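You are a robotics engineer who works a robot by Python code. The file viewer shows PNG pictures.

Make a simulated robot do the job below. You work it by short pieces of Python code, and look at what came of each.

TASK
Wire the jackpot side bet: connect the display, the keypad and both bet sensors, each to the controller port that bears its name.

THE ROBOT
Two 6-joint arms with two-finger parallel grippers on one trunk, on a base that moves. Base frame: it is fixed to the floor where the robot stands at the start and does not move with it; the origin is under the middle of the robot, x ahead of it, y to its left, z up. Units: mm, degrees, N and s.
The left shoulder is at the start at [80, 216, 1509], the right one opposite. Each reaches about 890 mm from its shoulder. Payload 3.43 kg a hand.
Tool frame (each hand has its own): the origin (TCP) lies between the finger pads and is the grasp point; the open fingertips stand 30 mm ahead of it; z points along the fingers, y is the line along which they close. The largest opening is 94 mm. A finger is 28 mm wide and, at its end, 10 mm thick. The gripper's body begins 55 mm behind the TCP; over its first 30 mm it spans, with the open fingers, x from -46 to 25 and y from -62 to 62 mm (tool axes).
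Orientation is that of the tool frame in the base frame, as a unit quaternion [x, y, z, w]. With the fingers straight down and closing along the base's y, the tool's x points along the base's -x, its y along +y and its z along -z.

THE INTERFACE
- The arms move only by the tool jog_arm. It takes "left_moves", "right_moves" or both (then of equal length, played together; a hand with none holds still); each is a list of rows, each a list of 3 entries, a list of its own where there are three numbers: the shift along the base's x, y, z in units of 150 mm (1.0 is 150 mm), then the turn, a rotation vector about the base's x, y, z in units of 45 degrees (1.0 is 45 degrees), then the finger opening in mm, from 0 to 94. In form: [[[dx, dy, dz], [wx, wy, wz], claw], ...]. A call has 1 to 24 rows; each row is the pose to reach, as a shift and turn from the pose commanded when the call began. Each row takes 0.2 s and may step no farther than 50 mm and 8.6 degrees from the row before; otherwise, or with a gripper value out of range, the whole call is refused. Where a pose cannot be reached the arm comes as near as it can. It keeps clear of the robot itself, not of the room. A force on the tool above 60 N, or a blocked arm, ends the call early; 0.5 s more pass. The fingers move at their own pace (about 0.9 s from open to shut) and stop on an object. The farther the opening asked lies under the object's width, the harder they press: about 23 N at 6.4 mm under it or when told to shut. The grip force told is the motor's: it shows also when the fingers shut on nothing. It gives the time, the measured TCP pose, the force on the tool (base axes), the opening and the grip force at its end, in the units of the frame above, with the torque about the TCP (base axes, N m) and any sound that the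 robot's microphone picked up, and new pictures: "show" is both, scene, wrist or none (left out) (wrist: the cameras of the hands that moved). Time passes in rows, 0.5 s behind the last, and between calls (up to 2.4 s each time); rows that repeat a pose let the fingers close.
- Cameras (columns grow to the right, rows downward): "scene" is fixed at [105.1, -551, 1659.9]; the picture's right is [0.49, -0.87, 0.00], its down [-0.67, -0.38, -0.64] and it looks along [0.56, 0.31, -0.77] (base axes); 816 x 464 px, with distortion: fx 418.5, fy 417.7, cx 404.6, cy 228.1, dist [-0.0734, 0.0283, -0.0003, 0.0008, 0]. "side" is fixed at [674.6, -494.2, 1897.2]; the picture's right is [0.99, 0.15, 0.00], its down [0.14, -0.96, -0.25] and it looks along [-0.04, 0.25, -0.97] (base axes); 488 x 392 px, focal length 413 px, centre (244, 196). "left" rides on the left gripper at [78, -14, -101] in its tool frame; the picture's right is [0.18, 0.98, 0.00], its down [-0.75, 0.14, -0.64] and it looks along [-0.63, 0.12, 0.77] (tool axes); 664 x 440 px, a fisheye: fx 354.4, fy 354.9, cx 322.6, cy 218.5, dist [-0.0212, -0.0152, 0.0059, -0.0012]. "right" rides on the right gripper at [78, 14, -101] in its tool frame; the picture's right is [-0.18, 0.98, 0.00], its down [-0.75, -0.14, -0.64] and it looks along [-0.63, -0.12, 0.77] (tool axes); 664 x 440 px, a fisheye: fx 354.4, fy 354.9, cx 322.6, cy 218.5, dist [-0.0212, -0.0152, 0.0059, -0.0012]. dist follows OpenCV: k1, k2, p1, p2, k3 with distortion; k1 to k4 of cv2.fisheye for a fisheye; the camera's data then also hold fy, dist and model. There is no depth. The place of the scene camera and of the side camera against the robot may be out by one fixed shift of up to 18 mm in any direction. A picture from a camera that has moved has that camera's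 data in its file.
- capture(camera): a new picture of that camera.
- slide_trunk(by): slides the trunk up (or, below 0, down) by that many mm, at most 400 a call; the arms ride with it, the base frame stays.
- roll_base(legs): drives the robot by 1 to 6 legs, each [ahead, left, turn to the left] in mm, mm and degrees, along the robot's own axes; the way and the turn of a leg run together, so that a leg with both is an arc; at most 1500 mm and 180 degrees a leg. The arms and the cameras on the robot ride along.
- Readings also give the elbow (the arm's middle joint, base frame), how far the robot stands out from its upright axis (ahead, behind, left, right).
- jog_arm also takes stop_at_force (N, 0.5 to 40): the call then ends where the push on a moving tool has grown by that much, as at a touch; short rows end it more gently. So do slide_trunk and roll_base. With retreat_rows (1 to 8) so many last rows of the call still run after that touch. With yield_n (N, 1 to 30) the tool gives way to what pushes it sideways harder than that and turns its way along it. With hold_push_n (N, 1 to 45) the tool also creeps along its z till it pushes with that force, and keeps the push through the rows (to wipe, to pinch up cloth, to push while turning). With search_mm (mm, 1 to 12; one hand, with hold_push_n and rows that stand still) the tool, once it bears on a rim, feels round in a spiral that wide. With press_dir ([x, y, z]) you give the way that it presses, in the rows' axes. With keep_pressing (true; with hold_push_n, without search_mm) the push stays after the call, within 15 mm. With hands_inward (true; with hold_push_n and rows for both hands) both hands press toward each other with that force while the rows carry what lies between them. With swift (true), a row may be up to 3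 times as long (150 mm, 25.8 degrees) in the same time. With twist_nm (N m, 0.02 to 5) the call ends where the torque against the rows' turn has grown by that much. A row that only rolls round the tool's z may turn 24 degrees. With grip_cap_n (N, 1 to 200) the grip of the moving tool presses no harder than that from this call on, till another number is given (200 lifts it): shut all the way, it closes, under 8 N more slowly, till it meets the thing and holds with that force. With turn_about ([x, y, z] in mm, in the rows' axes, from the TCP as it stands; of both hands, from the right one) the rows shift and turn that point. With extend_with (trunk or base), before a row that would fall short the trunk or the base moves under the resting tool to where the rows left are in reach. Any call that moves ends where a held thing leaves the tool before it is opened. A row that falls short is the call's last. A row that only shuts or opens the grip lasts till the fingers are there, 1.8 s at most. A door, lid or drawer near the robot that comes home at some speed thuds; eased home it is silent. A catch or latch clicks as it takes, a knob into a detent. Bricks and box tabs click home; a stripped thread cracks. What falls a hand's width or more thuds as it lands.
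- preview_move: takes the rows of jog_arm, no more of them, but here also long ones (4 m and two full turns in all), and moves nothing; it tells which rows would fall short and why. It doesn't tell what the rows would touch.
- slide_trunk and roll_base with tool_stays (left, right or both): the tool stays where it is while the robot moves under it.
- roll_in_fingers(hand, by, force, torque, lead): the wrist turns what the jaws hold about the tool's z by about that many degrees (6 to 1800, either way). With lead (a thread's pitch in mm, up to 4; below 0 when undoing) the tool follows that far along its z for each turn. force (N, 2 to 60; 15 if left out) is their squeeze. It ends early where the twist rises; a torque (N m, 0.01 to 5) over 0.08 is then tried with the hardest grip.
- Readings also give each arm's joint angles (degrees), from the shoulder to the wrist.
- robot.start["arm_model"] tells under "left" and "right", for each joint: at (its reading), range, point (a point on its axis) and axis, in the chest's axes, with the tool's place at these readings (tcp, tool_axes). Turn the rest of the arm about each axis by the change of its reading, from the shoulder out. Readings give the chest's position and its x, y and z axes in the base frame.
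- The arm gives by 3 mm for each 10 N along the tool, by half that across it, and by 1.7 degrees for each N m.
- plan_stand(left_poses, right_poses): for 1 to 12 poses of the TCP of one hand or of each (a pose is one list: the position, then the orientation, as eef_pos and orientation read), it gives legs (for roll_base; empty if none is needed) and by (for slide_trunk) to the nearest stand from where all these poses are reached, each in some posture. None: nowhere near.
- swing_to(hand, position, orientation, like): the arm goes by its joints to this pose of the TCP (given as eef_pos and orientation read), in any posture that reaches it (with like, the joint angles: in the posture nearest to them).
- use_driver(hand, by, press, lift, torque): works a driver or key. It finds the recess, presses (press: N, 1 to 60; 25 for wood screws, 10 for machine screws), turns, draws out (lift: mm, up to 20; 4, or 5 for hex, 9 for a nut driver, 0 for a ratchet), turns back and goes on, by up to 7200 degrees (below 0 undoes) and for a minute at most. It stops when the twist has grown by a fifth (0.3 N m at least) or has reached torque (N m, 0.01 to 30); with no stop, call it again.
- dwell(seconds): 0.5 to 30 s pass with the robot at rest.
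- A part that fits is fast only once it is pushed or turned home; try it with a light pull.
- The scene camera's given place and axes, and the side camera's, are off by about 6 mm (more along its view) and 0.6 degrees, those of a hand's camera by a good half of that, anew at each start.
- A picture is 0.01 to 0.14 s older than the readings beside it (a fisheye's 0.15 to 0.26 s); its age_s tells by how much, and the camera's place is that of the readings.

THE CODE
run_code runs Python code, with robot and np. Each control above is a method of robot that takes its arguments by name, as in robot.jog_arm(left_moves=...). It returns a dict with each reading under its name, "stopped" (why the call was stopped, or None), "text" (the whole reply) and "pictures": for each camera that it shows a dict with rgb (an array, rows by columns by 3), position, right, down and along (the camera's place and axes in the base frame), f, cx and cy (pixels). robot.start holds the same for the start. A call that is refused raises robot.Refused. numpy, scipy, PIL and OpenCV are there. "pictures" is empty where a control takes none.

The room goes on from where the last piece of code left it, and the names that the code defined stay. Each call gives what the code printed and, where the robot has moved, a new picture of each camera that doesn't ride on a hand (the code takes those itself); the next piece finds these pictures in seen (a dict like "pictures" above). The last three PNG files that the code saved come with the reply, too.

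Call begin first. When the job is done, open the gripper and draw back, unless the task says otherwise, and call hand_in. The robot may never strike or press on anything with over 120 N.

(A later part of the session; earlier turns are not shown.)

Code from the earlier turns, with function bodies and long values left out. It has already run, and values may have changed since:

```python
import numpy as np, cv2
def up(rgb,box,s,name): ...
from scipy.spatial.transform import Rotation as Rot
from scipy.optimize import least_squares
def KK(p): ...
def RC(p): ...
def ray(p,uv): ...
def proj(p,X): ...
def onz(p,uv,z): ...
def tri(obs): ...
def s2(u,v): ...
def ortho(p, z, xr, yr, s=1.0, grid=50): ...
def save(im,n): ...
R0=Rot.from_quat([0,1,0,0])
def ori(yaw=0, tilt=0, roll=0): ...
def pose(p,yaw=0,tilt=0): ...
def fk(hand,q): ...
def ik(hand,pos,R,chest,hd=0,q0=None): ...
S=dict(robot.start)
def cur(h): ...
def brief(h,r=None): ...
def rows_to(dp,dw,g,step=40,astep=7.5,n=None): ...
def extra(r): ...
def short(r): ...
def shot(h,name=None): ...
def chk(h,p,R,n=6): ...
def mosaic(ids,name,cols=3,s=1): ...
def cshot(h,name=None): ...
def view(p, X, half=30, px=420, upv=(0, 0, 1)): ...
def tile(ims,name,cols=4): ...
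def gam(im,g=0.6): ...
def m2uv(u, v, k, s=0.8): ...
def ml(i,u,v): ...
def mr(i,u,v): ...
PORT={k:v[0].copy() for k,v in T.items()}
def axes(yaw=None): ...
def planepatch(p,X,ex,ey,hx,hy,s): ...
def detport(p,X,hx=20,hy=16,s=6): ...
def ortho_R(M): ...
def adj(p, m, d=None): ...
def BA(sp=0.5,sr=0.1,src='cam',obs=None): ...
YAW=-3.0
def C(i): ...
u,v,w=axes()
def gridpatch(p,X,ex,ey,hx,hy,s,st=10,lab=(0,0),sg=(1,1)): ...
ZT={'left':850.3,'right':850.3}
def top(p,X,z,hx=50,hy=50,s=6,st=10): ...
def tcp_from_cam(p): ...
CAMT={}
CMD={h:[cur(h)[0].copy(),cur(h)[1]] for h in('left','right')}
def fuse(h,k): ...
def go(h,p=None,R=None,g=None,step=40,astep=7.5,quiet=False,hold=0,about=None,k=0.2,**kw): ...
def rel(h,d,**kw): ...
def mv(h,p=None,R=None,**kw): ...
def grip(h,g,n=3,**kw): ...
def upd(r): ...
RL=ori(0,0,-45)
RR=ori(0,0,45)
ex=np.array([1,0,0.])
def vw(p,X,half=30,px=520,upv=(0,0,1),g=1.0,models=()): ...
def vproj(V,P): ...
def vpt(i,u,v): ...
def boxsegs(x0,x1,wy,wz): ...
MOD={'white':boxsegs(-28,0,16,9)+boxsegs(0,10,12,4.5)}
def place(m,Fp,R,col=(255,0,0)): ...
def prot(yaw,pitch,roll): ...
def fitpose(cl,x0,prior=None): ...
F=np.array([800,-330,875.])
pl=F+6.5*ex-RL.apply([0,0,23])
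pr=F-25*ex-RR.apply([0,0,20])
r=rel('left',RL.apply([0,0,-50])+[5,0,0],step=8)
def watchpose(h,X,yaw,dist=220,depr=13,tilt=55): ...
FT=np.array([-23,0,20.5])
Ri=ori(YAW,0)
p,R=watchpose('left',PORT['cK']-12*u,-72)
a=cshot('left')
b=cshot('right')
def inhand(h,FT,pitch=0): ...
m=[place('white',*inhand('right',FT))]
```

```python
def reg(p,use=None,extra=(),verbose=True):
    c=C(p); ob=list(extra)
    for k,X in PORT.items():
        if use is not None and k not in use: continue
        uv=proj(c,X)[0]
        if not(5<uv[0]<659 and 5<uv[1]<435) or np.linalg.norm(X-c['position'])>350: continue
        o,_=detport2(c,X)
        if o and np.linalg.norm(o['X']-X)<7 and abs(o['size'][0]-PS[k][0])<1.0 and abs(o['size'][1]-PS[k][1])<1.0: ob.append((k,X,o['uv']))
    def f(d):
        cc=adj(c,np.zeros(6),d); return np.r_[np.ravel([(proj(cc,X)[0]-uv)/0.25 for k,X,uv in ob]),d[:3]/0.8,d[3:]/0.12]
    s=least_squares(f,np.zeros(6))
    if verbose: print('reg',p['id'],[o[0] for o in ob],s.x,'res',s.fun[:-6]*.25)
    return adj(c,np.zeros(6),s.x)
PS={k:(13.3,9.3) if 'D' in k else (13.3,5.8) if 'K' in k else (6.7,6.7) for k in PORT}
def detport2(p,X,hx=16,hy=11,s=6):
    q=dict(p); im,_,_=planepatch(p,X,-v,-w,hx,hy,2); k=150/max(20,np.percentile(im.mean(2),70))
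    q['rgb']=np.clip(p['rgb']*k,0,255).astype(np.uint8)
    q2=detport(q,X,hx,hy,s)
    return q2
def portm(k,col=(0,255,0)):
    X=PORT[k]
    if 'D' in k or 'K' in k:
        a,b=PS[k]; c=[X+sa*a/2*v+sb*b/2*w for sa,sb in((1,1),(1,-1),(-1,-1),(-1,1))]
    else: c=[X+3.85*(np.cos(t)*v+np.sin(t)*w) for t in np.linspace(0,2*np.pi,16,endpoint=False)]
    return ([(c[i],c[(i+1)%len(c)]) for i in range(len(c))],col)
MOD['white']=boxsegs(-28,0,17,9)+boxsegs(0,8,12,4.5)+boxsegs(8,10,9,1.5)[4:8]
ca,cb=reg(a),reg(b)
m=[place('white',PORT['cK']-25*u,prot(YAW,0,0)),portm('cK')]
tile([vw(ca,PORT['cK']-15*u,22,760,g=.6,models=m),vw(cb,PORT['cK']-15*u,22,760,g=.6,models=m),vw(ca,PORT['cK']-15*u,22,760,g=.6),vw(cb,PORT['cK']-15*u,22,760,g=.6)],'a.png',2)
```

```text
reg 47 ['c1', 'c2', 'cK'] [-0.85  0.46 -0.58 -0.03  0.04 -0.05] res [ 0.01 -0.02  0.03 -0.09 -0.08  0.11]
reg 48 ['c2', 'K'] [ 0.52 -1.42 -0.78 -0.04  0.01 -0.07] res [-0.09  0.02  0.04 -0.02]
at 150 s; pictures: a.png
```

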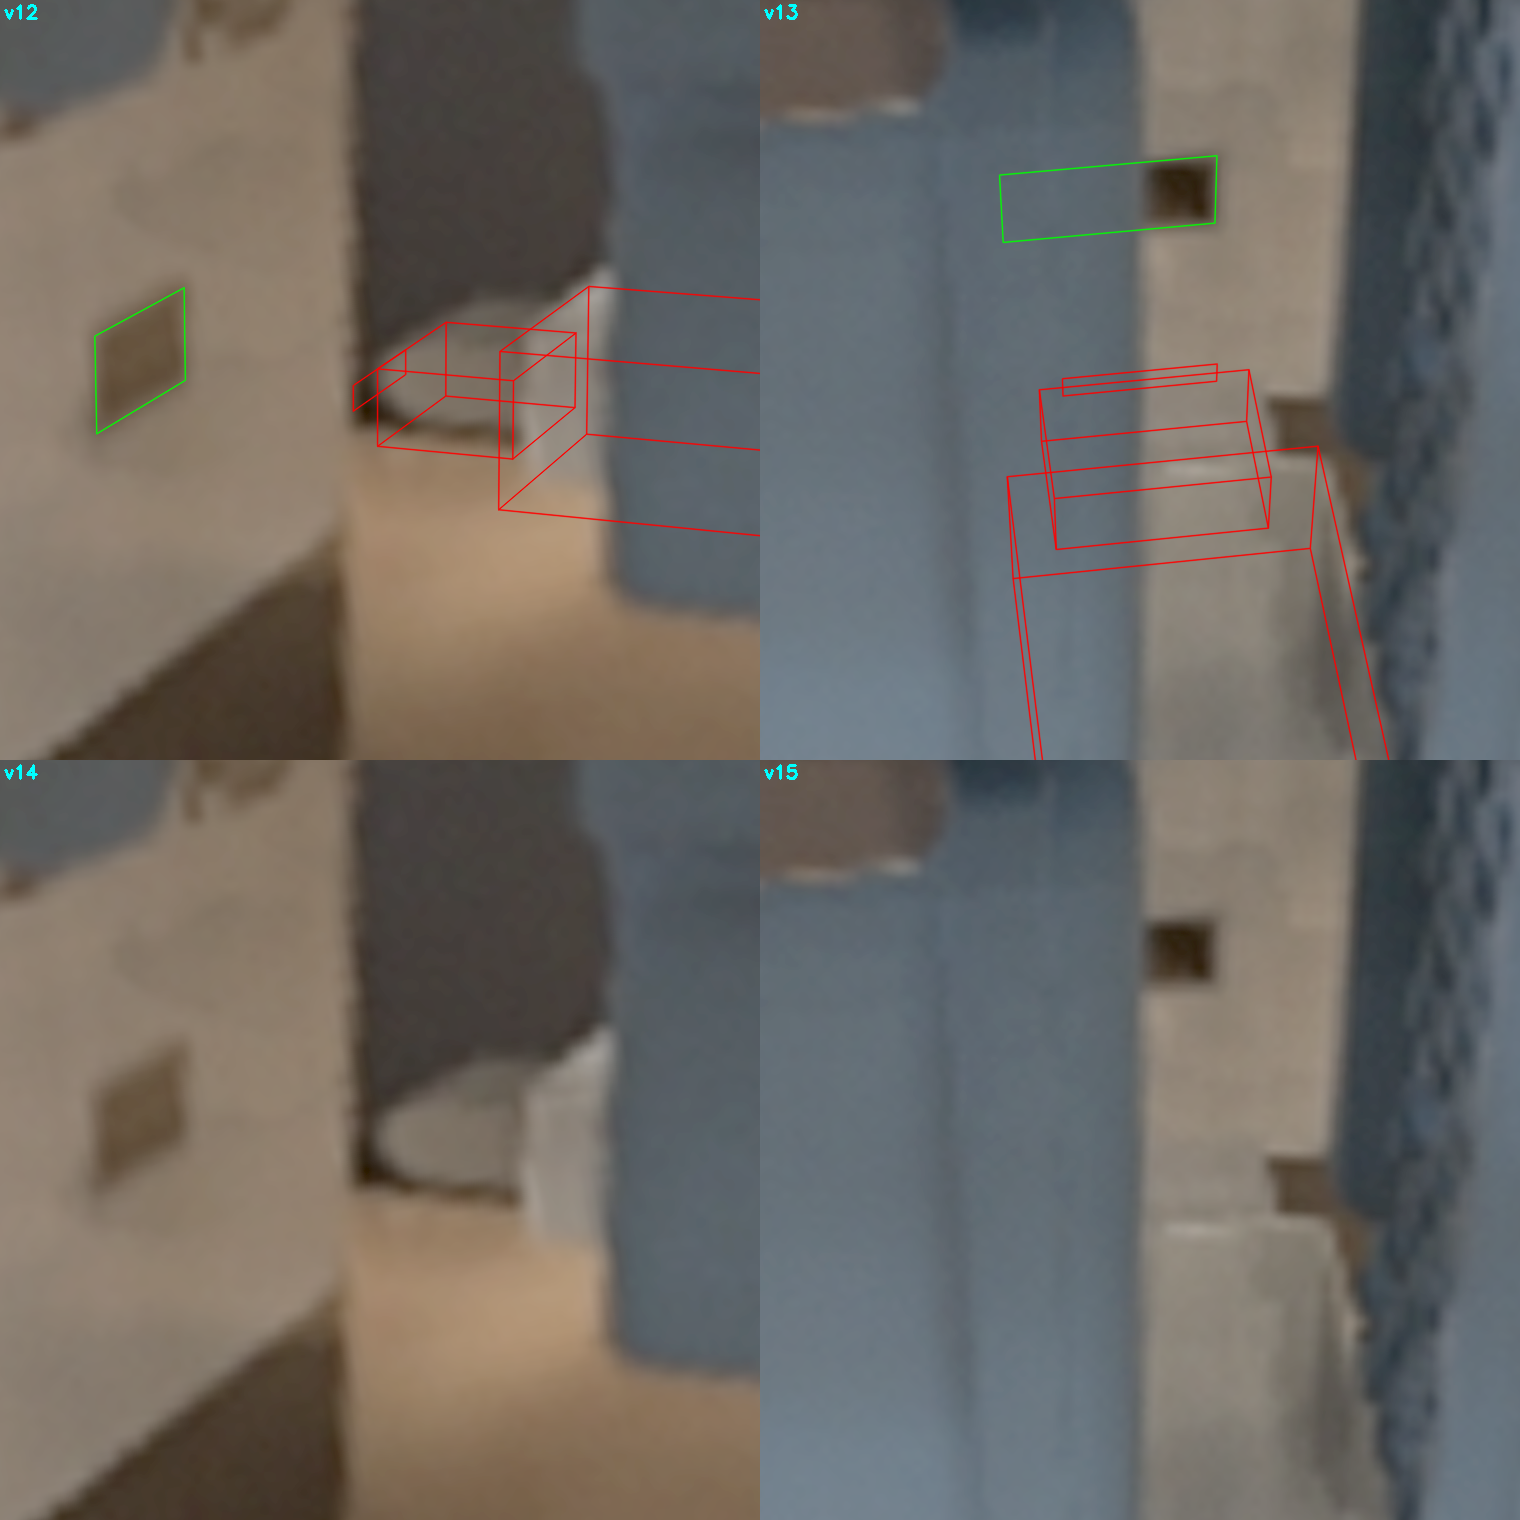

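```python
def fitT(cl,F0,R):
    def f(d): return np.ravel([proj(p,F0+d[0]*u+d[1]*v+d[2]*w+R.apply(P_))[0]-uv for P_,(p,uv) in cl])
    s=least_squares(f,np.zeros(3)); print('offset u,v,w',s.x,'res',s.fun); return s.x
d=fitT([((0,8.5,4.5),vpt(12,525,335)),((0,8.5,-4.5),vpt(12,525,486)),((0,-8.5,4.5),vpt(13,1330,457))],PORT['cK']-25*u,prot(YAW,0,0))
rel('right',(11-d[0])*u-d[1]*v-d[2]*w,step=3)
def look(k,kind,gap,h,o,half=22,g=.6,pitch=0,both=True):
    global a,b,ca,cb
    a=cshot(o); b=cshot(h); ca,cb=reg(a),reg(b)
    m=[place(kind,PORT[k]-gap*u,prot(YAW,pitch,0)),portm(k)]; X=PORT[k]-gap*.6*u
    ims=[vw(ca,X,half,700,g=g,models=m),vw(cb,X,half,700,g=g,models=m)]
    if both: ims+=[vw(ca,X,half,700,g=g),vw(cb,X,half,700,g=g)]
    tile(ims,'a.png',2)
look('cK','white',14,'right','left',18)
```

```text
offset u,v,w [-1.52 -0.34  1.04] res [-0.32  0.13 -0.04 -0.59  0.08  0.41]
right pos [ 855.5 -390.7  882.8] yaw,roll,-tilt [-3.09 -0.    0.11] F [0.1, 0.0, 0.8] T [-0.02, 0.01, 0.0] w 15.9 g 23.3 stop: None
reg 49 ['c1', 'c2', 'cK'] [-0.74  0.27 -0.6   0.02  0.03 -0.04] res [ 0.03 -0.01 -0.04 -0.03 -0.01  0.01]
reg 50 ['c2', 'K'] [-0.73  0.44 -0.7   0.06  0.06 -0.01] res [ 0.01 -0.02  0.01 -0.05]
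at 152 s; pictures: scene, side, a.png
```

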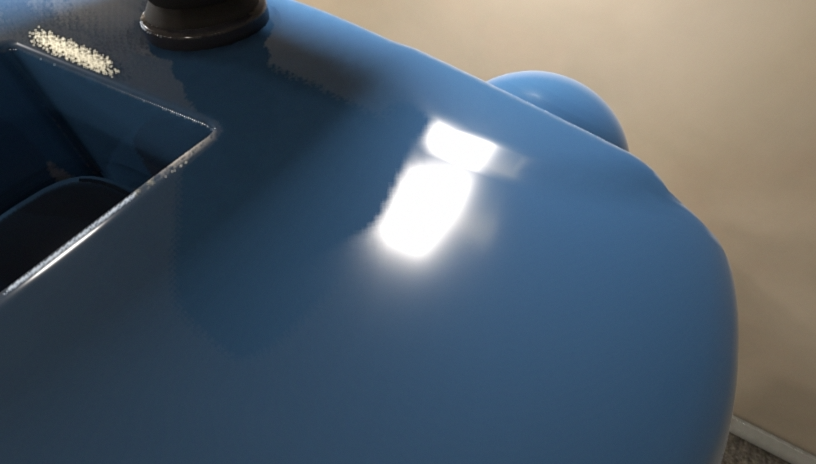

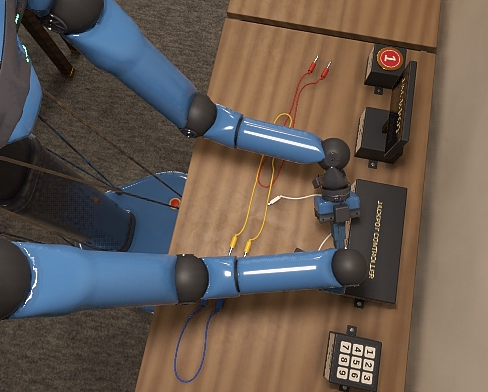

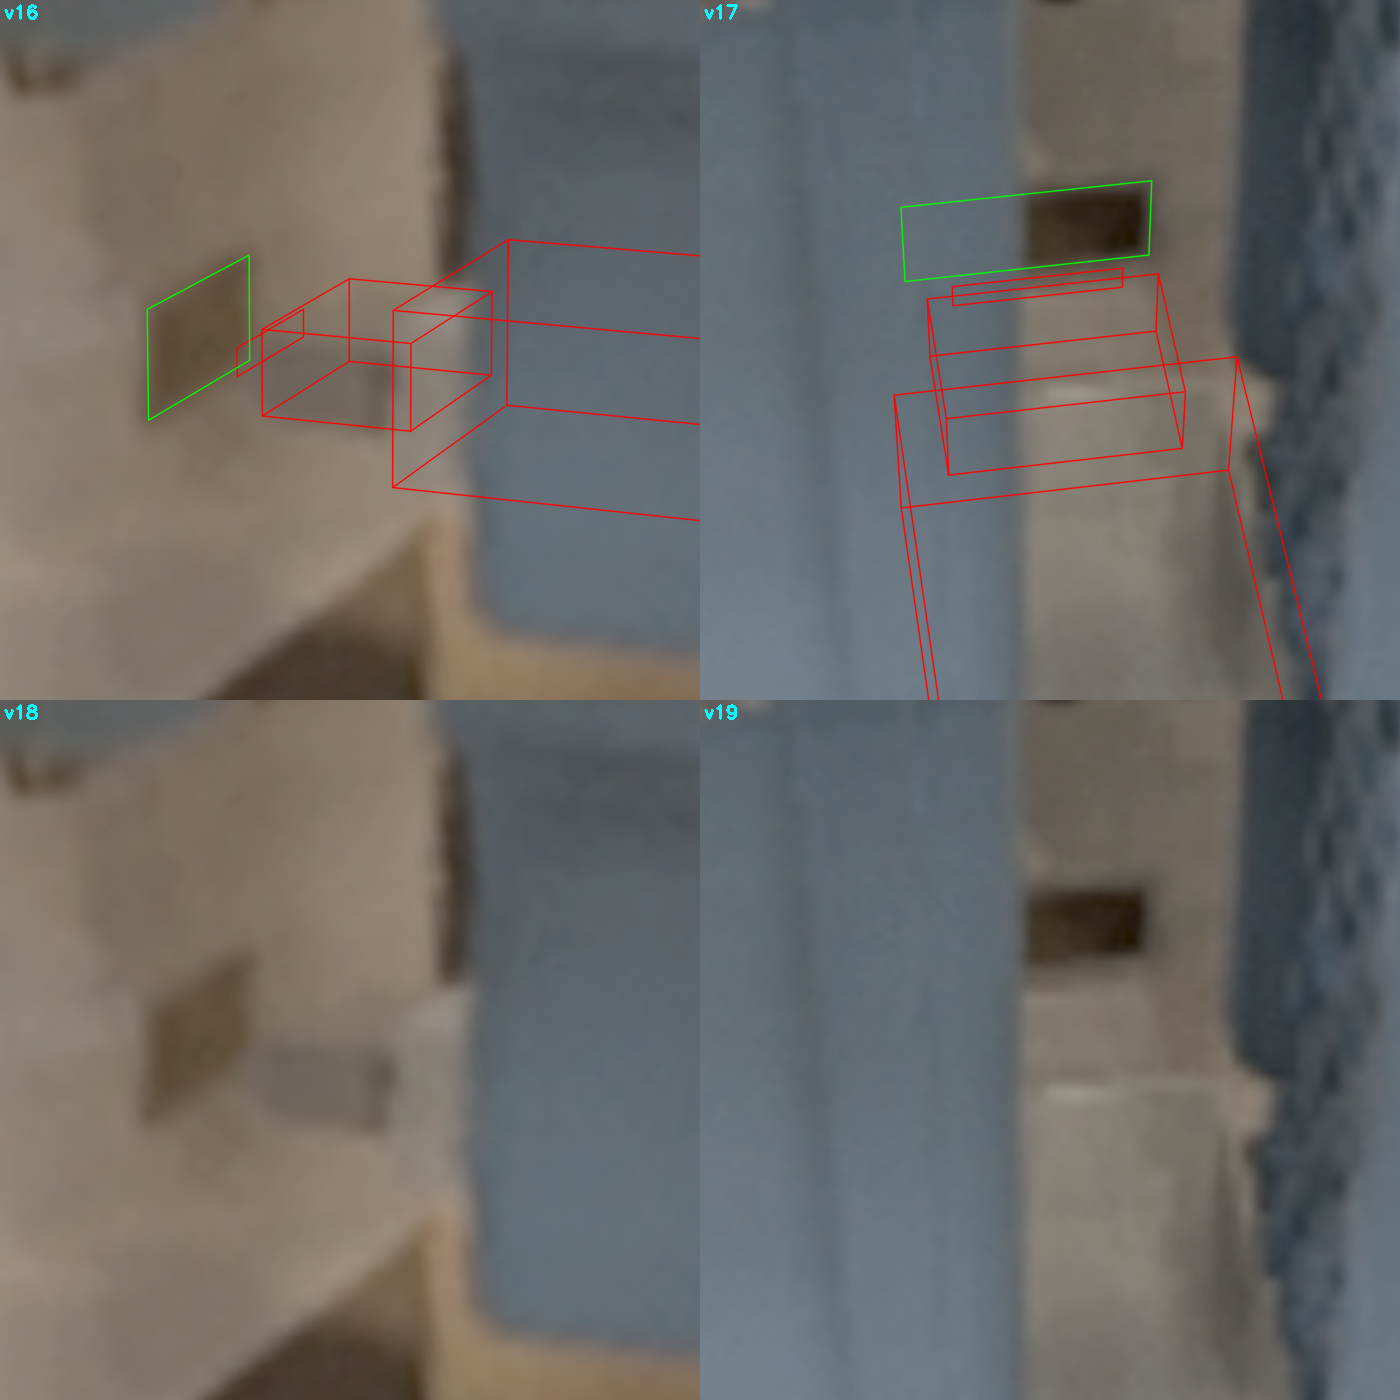

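```python
def push(h,total,st=2.0,fmax=12,dirv=None):
    dirv=u if dirv is None else dirv; done=0; p0=CMD[h][0].copy()
    while done<total-1e-6:
        s=min(st,total-done); r=rel(h,dirv*s,step=1.0,quiet=True,hold=2); done+=s
        Fv=np.array(S[h+'_wrist_force']); Fl=np.array([Fv@u,Fv@v,Fv@w])
        print('cmd %.1f meas %.1f'%(done,(cur(h)[0]-p0)@u),'F',Fl,'T',S[h+'_torque'],'w',S[h+'_gripper_width'])
        if short(r) or np.linalg.norm(Fl)>fmax: break
    return Fl
rel('right',-0.4*v+0.2*w,quiet=True)
push('right',16,2,10)
look('cK','white',0,'right','left',18)
```

```text
cmd 2.0 meas 3.2 F [ 0.58  0.33 -0.1 ] T [0.0, -0.04, 0.01] w 15.9
cmd 4.0 meas 3.7 F [-0.48 -0.43 -0.3 ] T [-0.03, -0.02, 0.03] w 15.9
cmd 6.0 meas 5.5 F [-1.2   0.04 -0.6 ] T [0.01, 0.05, 0.02] w 15.9
cmd 8.0 meas 7.5 F [-2.67  1.26  0.2 ] T [0.01, 0.07, 0.02] w 15.9
cmd 10.0 meas 8.1 F [-5.29 -0.28  1.4 ] T [0.0, 0.06, -0.02] w 15.9
cmd 12.0 meas 8.9 F [-7.26  0.92  1.2 ] T [0.03, 0.1, 0.0] w 15.9
cmd 14.0 meas 9.4 F [-8.59 -0.35  1.7 ] T [0.02, 0.17, 0.0] w 15.9
cmd 16.0 meas 11.0 F [-11.31  -0.09   2.3 ] T [0.01, 0.23, -0.04] w 15.9
reg 51 ['c1', 'c2'] [-0.44 -0.59  0.37 -0.06 -0.   -0.02] res [-0.02 -0.04 -0.    0.07]
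reg 52 ['c2', 'K'] [ 0.54 -0.79 -0.28 -0.02 -0.01 -0.03] res [-0.04  0.02  0.02 -0.  ]
at 161 s; pictures: scene, side, a.png
```

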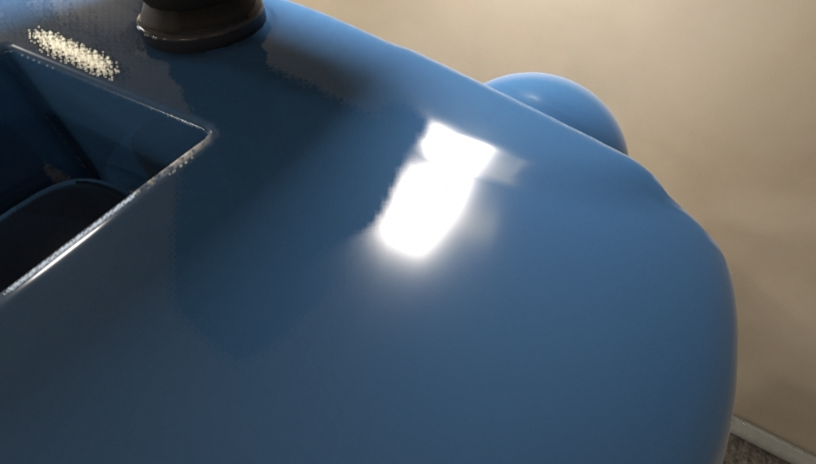

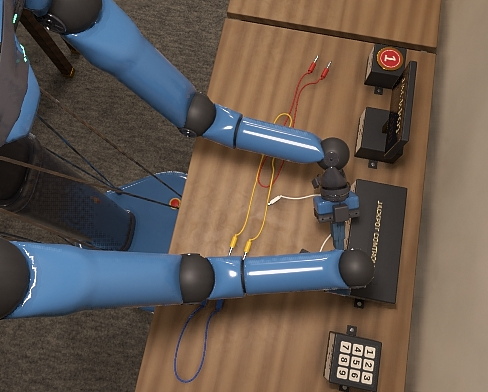

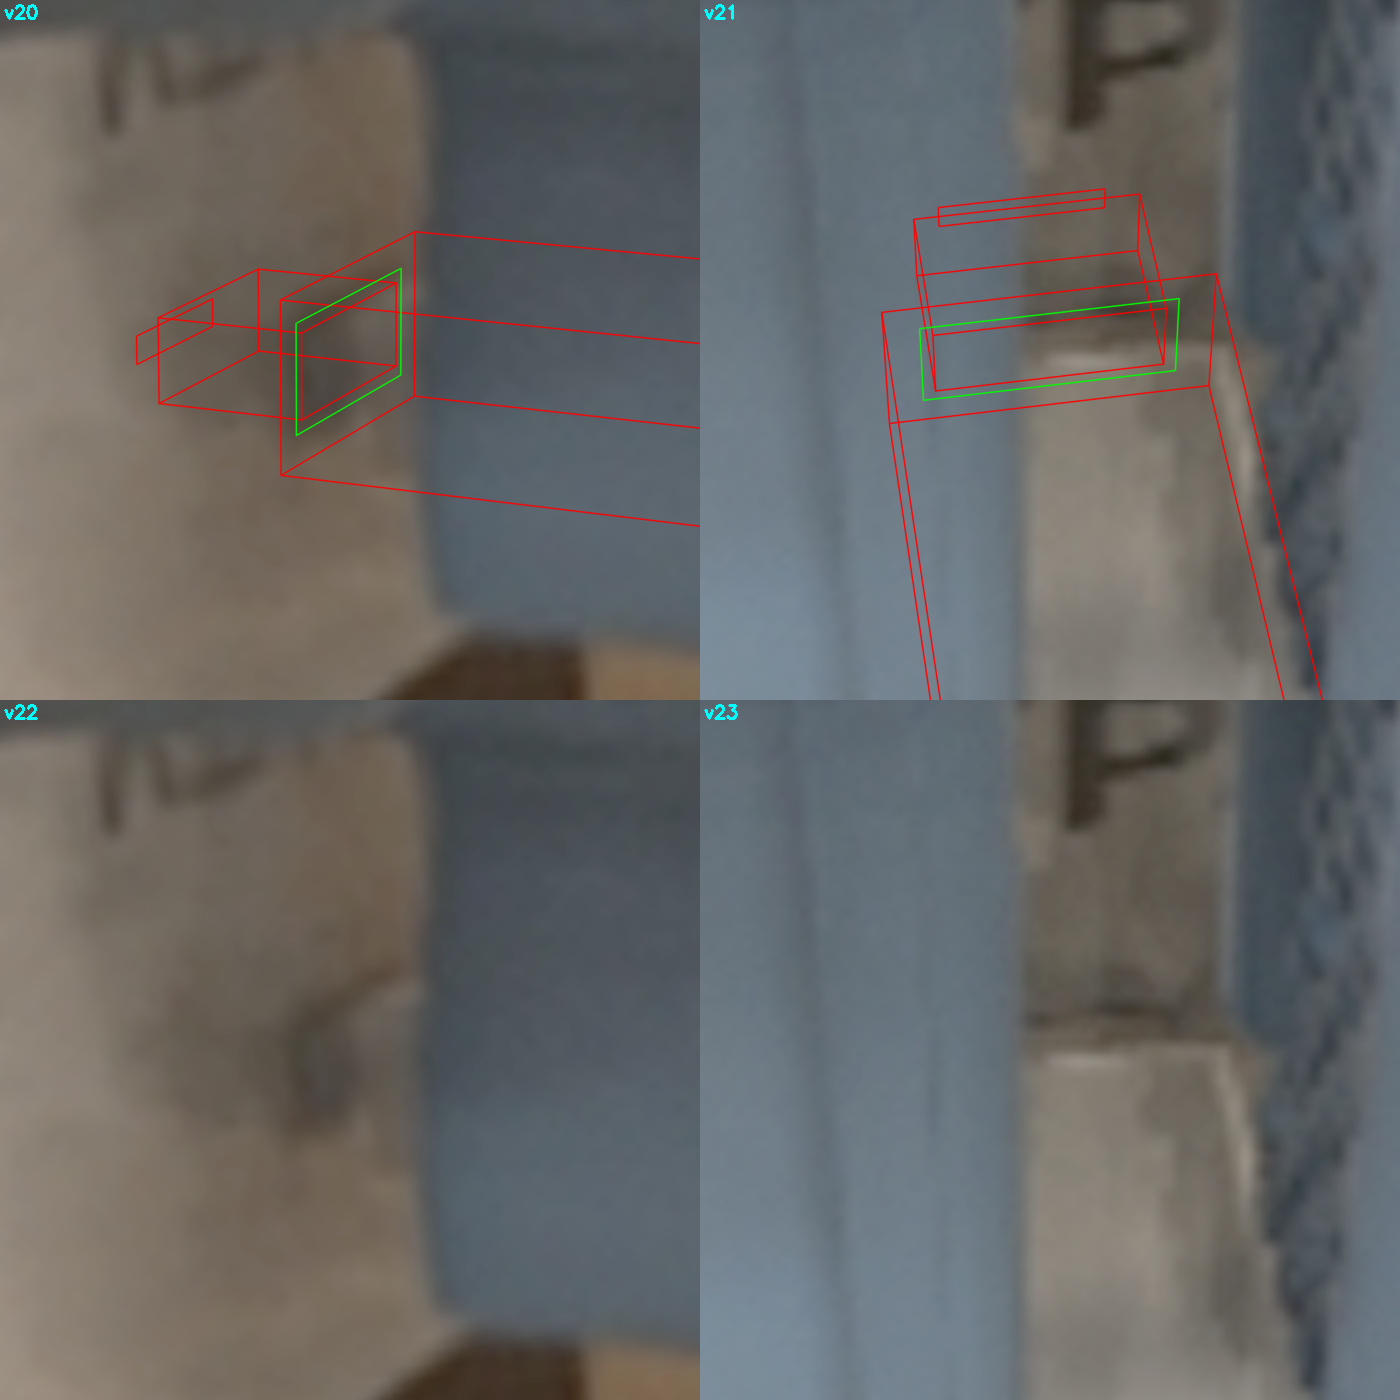

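```python
rel('right',0.3*w,quiet=True)
push('right',12,1.5,21)
look('cK','white',0,'right','left',18)
```

```text
>> heard: snap
cmd 1.5 meas -1.8 F [-8.02  0.08 -0.1 ] T [-0.02, 0.16, 0.01] w 15.9
cmd 3.0 meas -1.5 F [-10.94   0.53   2.  ] T [0.01, 0.21, 0.01] w 15.9
cmd 4.5 meas -1.5 F [-13.23   0.21   1.2 ] T [0.02, 0.22, -0.02] w 15.9
cmd 6.0 meas -1.4 F [-15.49  -0.51   3.4 ] T [0.0, 0.26, 0.01] w 15.9
cmd 7.5 meas -1.3 F [-17.19   1.2    3.4 ] T [-0.01, 0.3, 0.01] w 15.9
cmd 9.0 meas -1.5 F [-23.49  -0.83   3.9 ] T [0.04, 0.38, 0.01] w 15.9
reg 53 ['c1', 'c2'] [-1.01 -0.36 -0.28  0.    0.03 -0.07] res [ 0.01 -0.01 -0.05 -0.01]
reg 54 ['c2', 'K'] [-0.18 -0.02 -0.08  0.02  0.01 -0.04] res [ 0.    0.01 -0.01 -0.03]
at 167 s; pictures: scene, side, a.png
```

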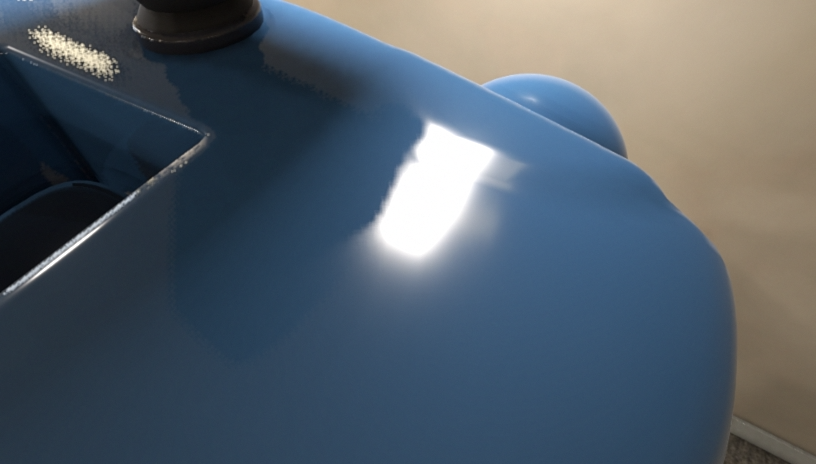

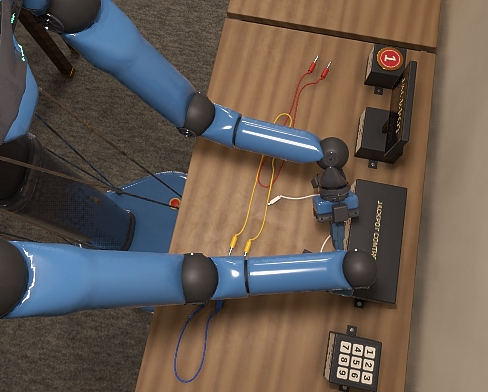

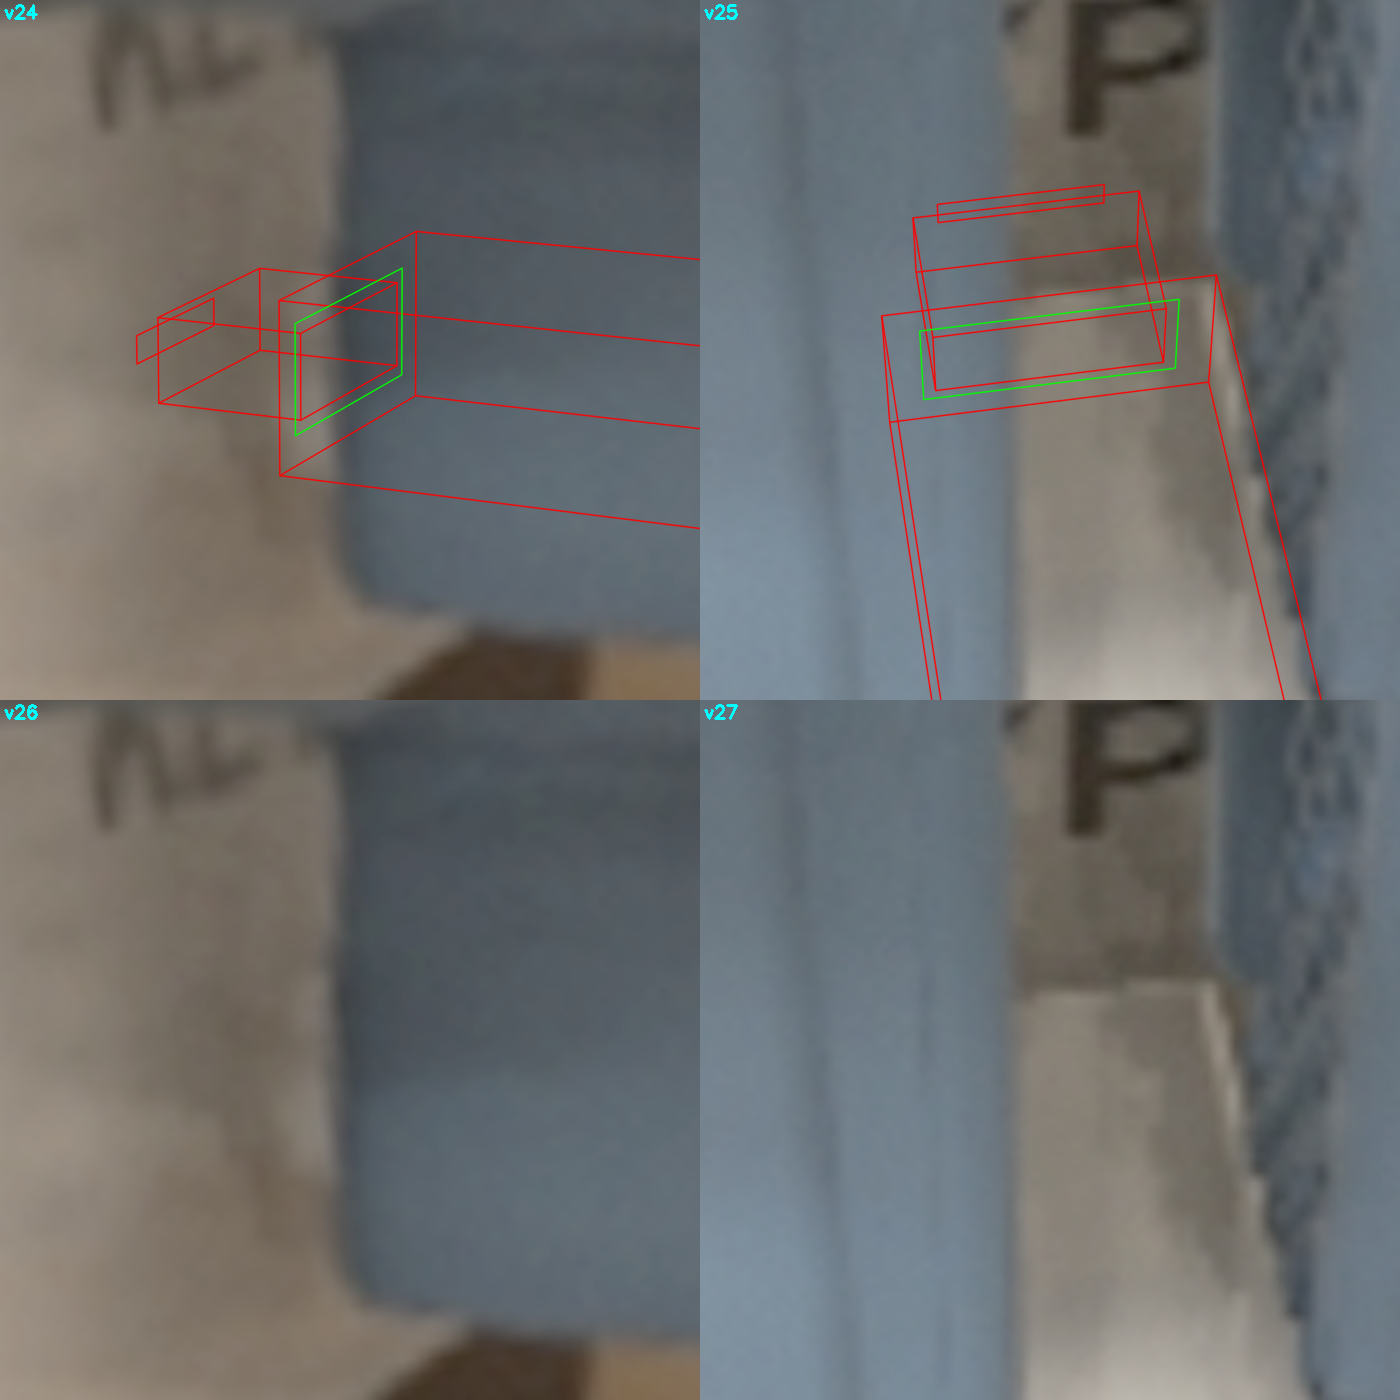

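```python
def Fl(h):
    Fv=np.array(S[h+'_wrist_force']); return np.array([Fv@u,Fv@v,Fv@w])
def ease(h,target=0.0):
    for i in range(6):
        f=Fl(h)[0]
        if abs(f-target)<0.8: break
        rel(h,u*np.clip((f-target)*0.42,-8,3),step=1.5,quiet=True,hold=3)
    print('eased',Fl(h),cur(h)[0])
def release(h,g,up=60):
    ease(h,2.5); ease(h,0)
    grip(h,g,quiet=True); r=rel(h,[0,0,up],step=10); return r
release('right',32,55)
a=cshot('left'); b=cshot('right'); ca=reg(a); cb=reg(b)
m=[place('white',PORT['cK'],prot(YAW,0,0))]
tile([vw(ca,PORT['cK']-15*u,35,700,g=.7),vw(cb,PORT['cK']-15*u,35,700,g=.7)],'a.png',2)
mv('left',[760,-200,960],ori(-60,20),g=60)
a=cshot('left'); mosaic([a['id'],b['id']],'b.png',2,1.2)
```

```text
eased [2.03 1.41 1.6 ] [ 868.9 -391.3  882.6]
eased [0.7  0.04 1.6 ] [ 868.9 -391.3  882.6]
right pos [ 869.  -390.4  938.1] yaw,roll,-tilt [-3.09  0.    0.  ] F [-1.0, -1.1, 0.1] T [0.03, 0.0, 0.01] w 32.0 g 0.0 stop: None
reg 55 ['c1', 'c2'] [-0.81  0.98  0.16 -0.03  0.01 -0.03] res [ 0.09 -0.06 -0.12  0.08]
reg 56 ['K'] [-0.36  0.18 -0.39  0.04  0.04 -0.02] res [ 0.01 -0.04]
left pos [ 759.9 -200.2  959.8] yaw,roll,-tilt [-60.07   0.25 -20.22] F [0.1, -1.0, -0.6] T [0.04, -0.04, 0.02] w 60.3 g 0.1 stop: None
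at 182 s; pictures: scene, side, a.png, b.png
```

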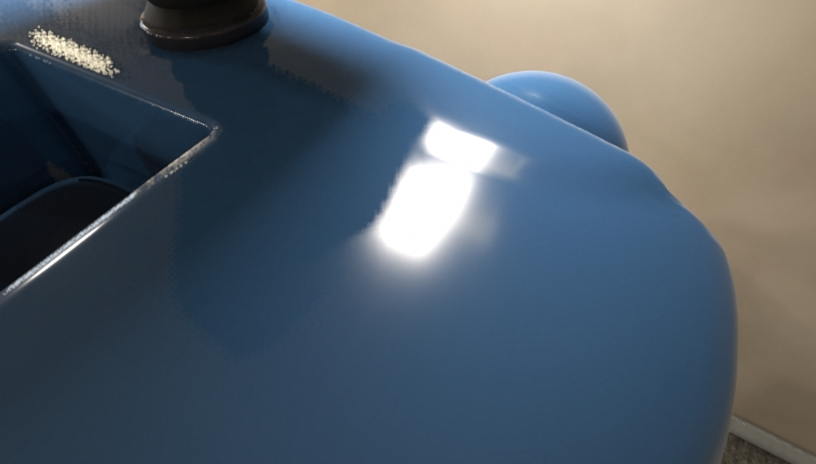

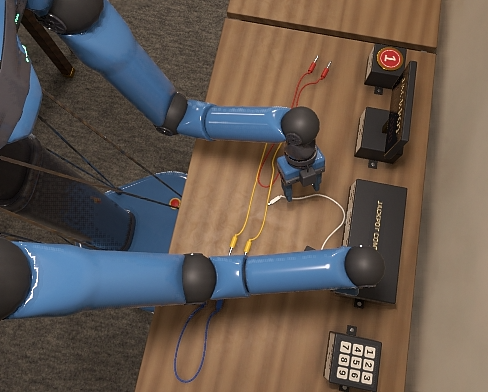

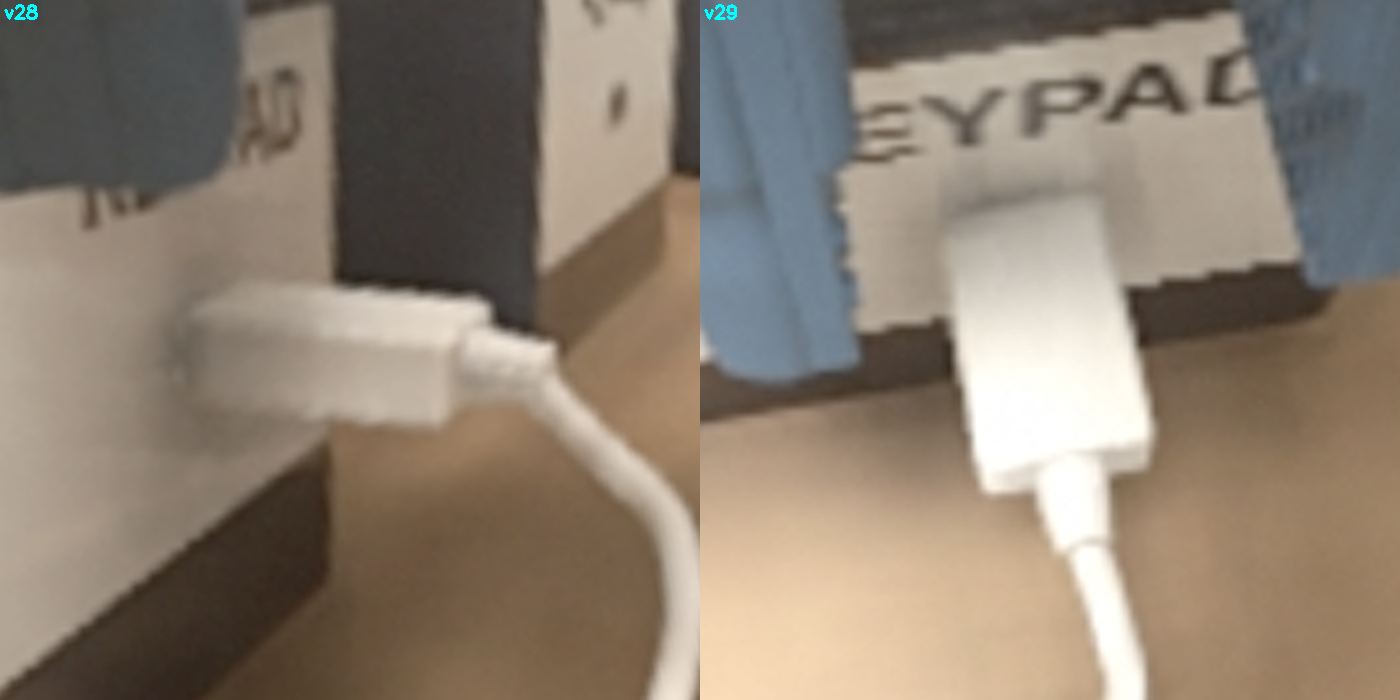

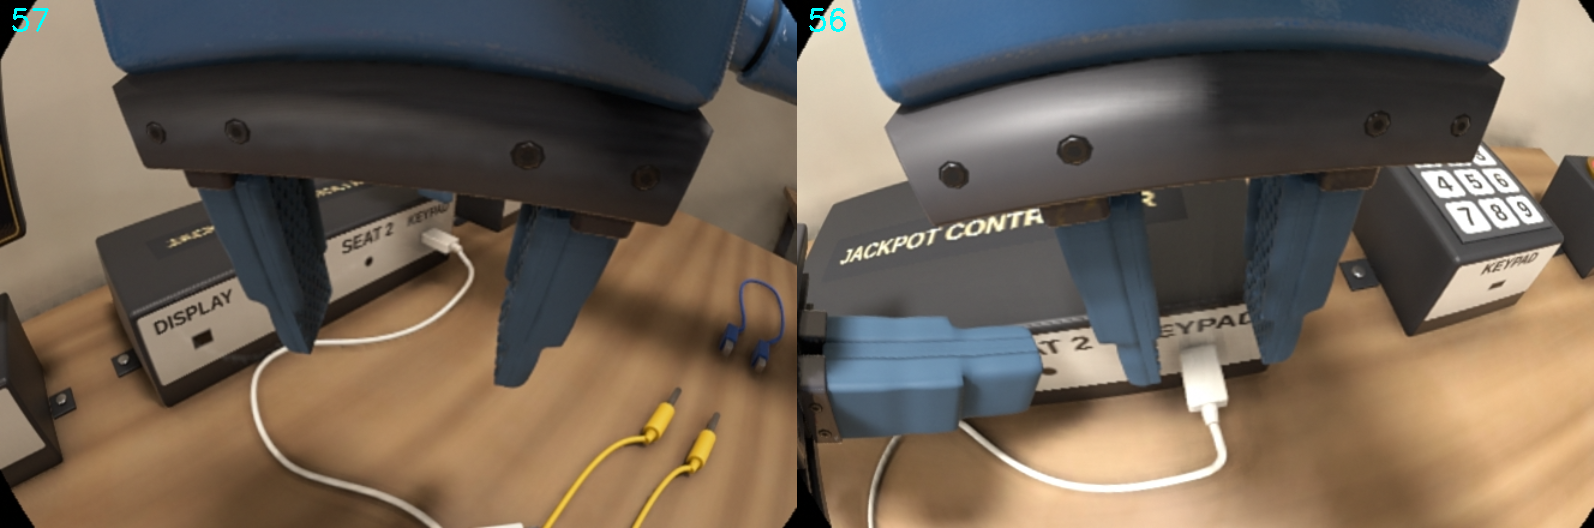

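```python
mv('right',[790,-520,940],ori(0,10),quiet=True)
Xs=onz(seen['side'],(274,200),832); print(Xs)
mv('left',[740,-200,920],ori(-100,5),g=70,quiet=True)
mv('left',[715,-225,895],ori(-140,0),g=70)
a=cshot('left')
mv('right',[760,-400,895],ori(100,40),g=94)
b=cshot('right')
mosaic([a['id'],b['id']],'b.png',2,1.2)
X=np.array([718,-215,832.])
tile([vw(C(a),X,45,760),vw(C(b),X,45,760)],'a.png',2)
```

```text
[ 714.09 -220.19  832.  ]
left pos [ 714.2 -224.8  895.2] yaw,roll,-tilt [-139.87    0.08    0.22] F [0.3, 0.3, -0.3] T [0.02, -0.01, 0.01] w 70.4 g 0.0 stop: None
right pos [ 759.2 -400.1  895.8] yaw,roll,-tilt [100.34  -0.05 -39.93] F [0.0, -0.1, 0.1] T [0.02, -0.01, 0.04] w 93.6 g 0.0 stop: None
at 190 s; pictures: scene, side, b.png, a.png
```

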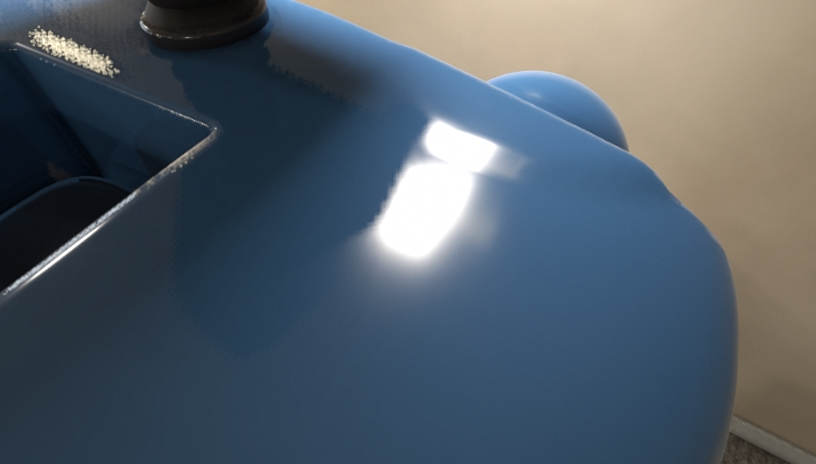

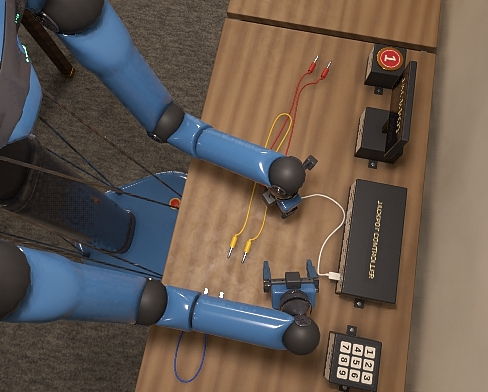

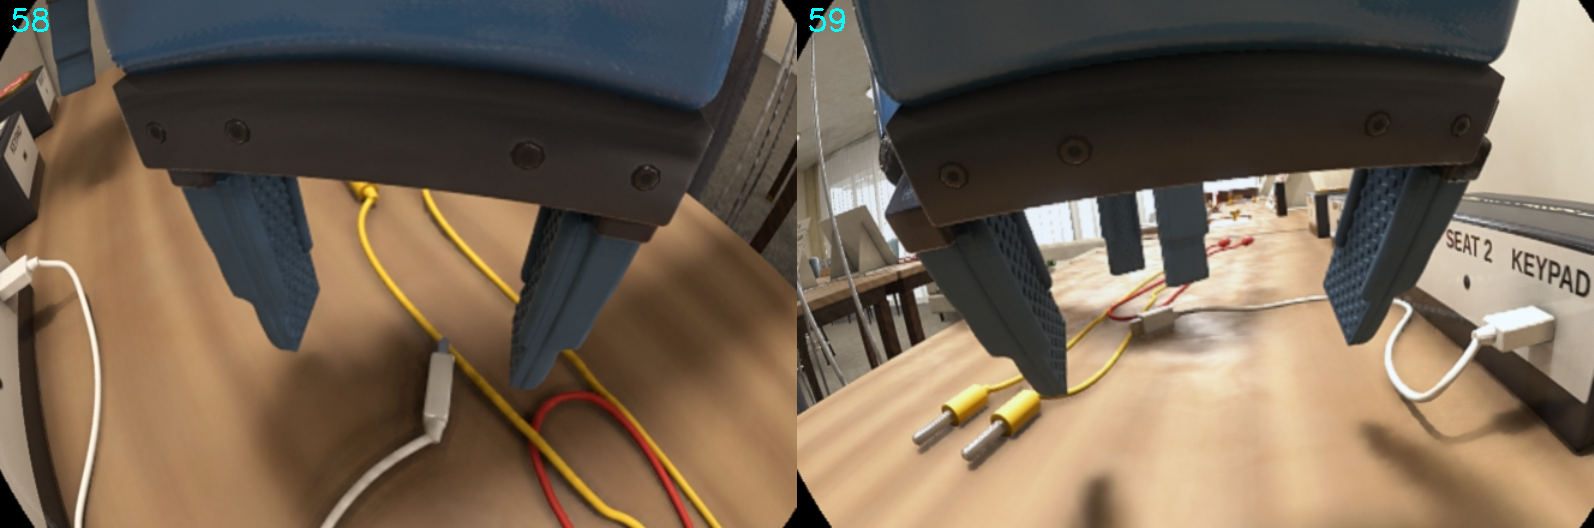

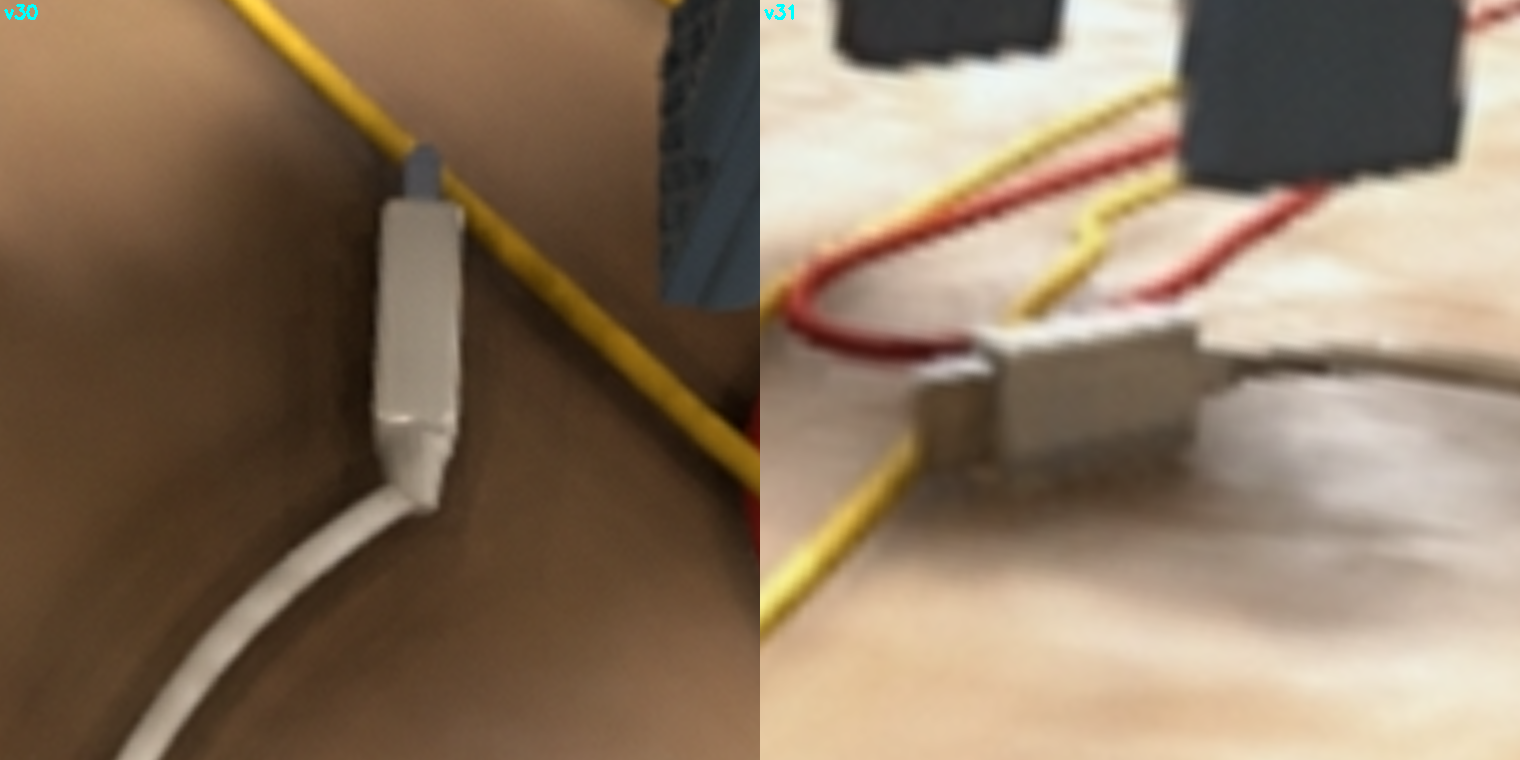

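```python
cl=[((0,8.5,-4.5),vpt(30,384,199)),((0,8.5,4.5),vpt(30,457,199)),((-28,8.5,-4.5),vpt(30,373,417)),((-28,8.5,4.5),vpt(30,457,421)),
    ((0,8.5,-4.5),vpt(31,1000,352)),((-28,8.5,-4.5),vpt(31,1197,318)),((0,-8.5,-4.5),vpt(31,1003,475)),((-28,-8.5,-4.5),vpt(31,1195,440))]
x=fitpose(cl,[705,-225,832,-140,0,90])
Fp=x[:3].copy(); e=prot(x[3],0,0).apply([1,0,0]); p=Fp+6*e
mv('left',[p[0],p[1],875],ori(x[3],0),g=26,quiet=True)
mv('left',[p[0],p[1],ZT['left']+8],ori(x[3],0),g=26,step=4,stop_at_force=4)
a=cshot('left'); b=cshot('right')
tile([vw(C(a),Fp,40,760),vw(C(b),Fp,40,760)],'a.png',2)
```

```text
fit [ 700.35 -225.36  831.   -136.94    1.05   87.71] rms 0.7
left pos [ 696.1 -229.5  858.8] yaw,roll,-tilt [-137.18   -0.11    0.04] F [-0.8, -0.5, -0.3] T [-0.01, -0.01, -0.05] w 25.5 g 0.0 stop: None
at 194 s; pictures: scene, side, a.png
```

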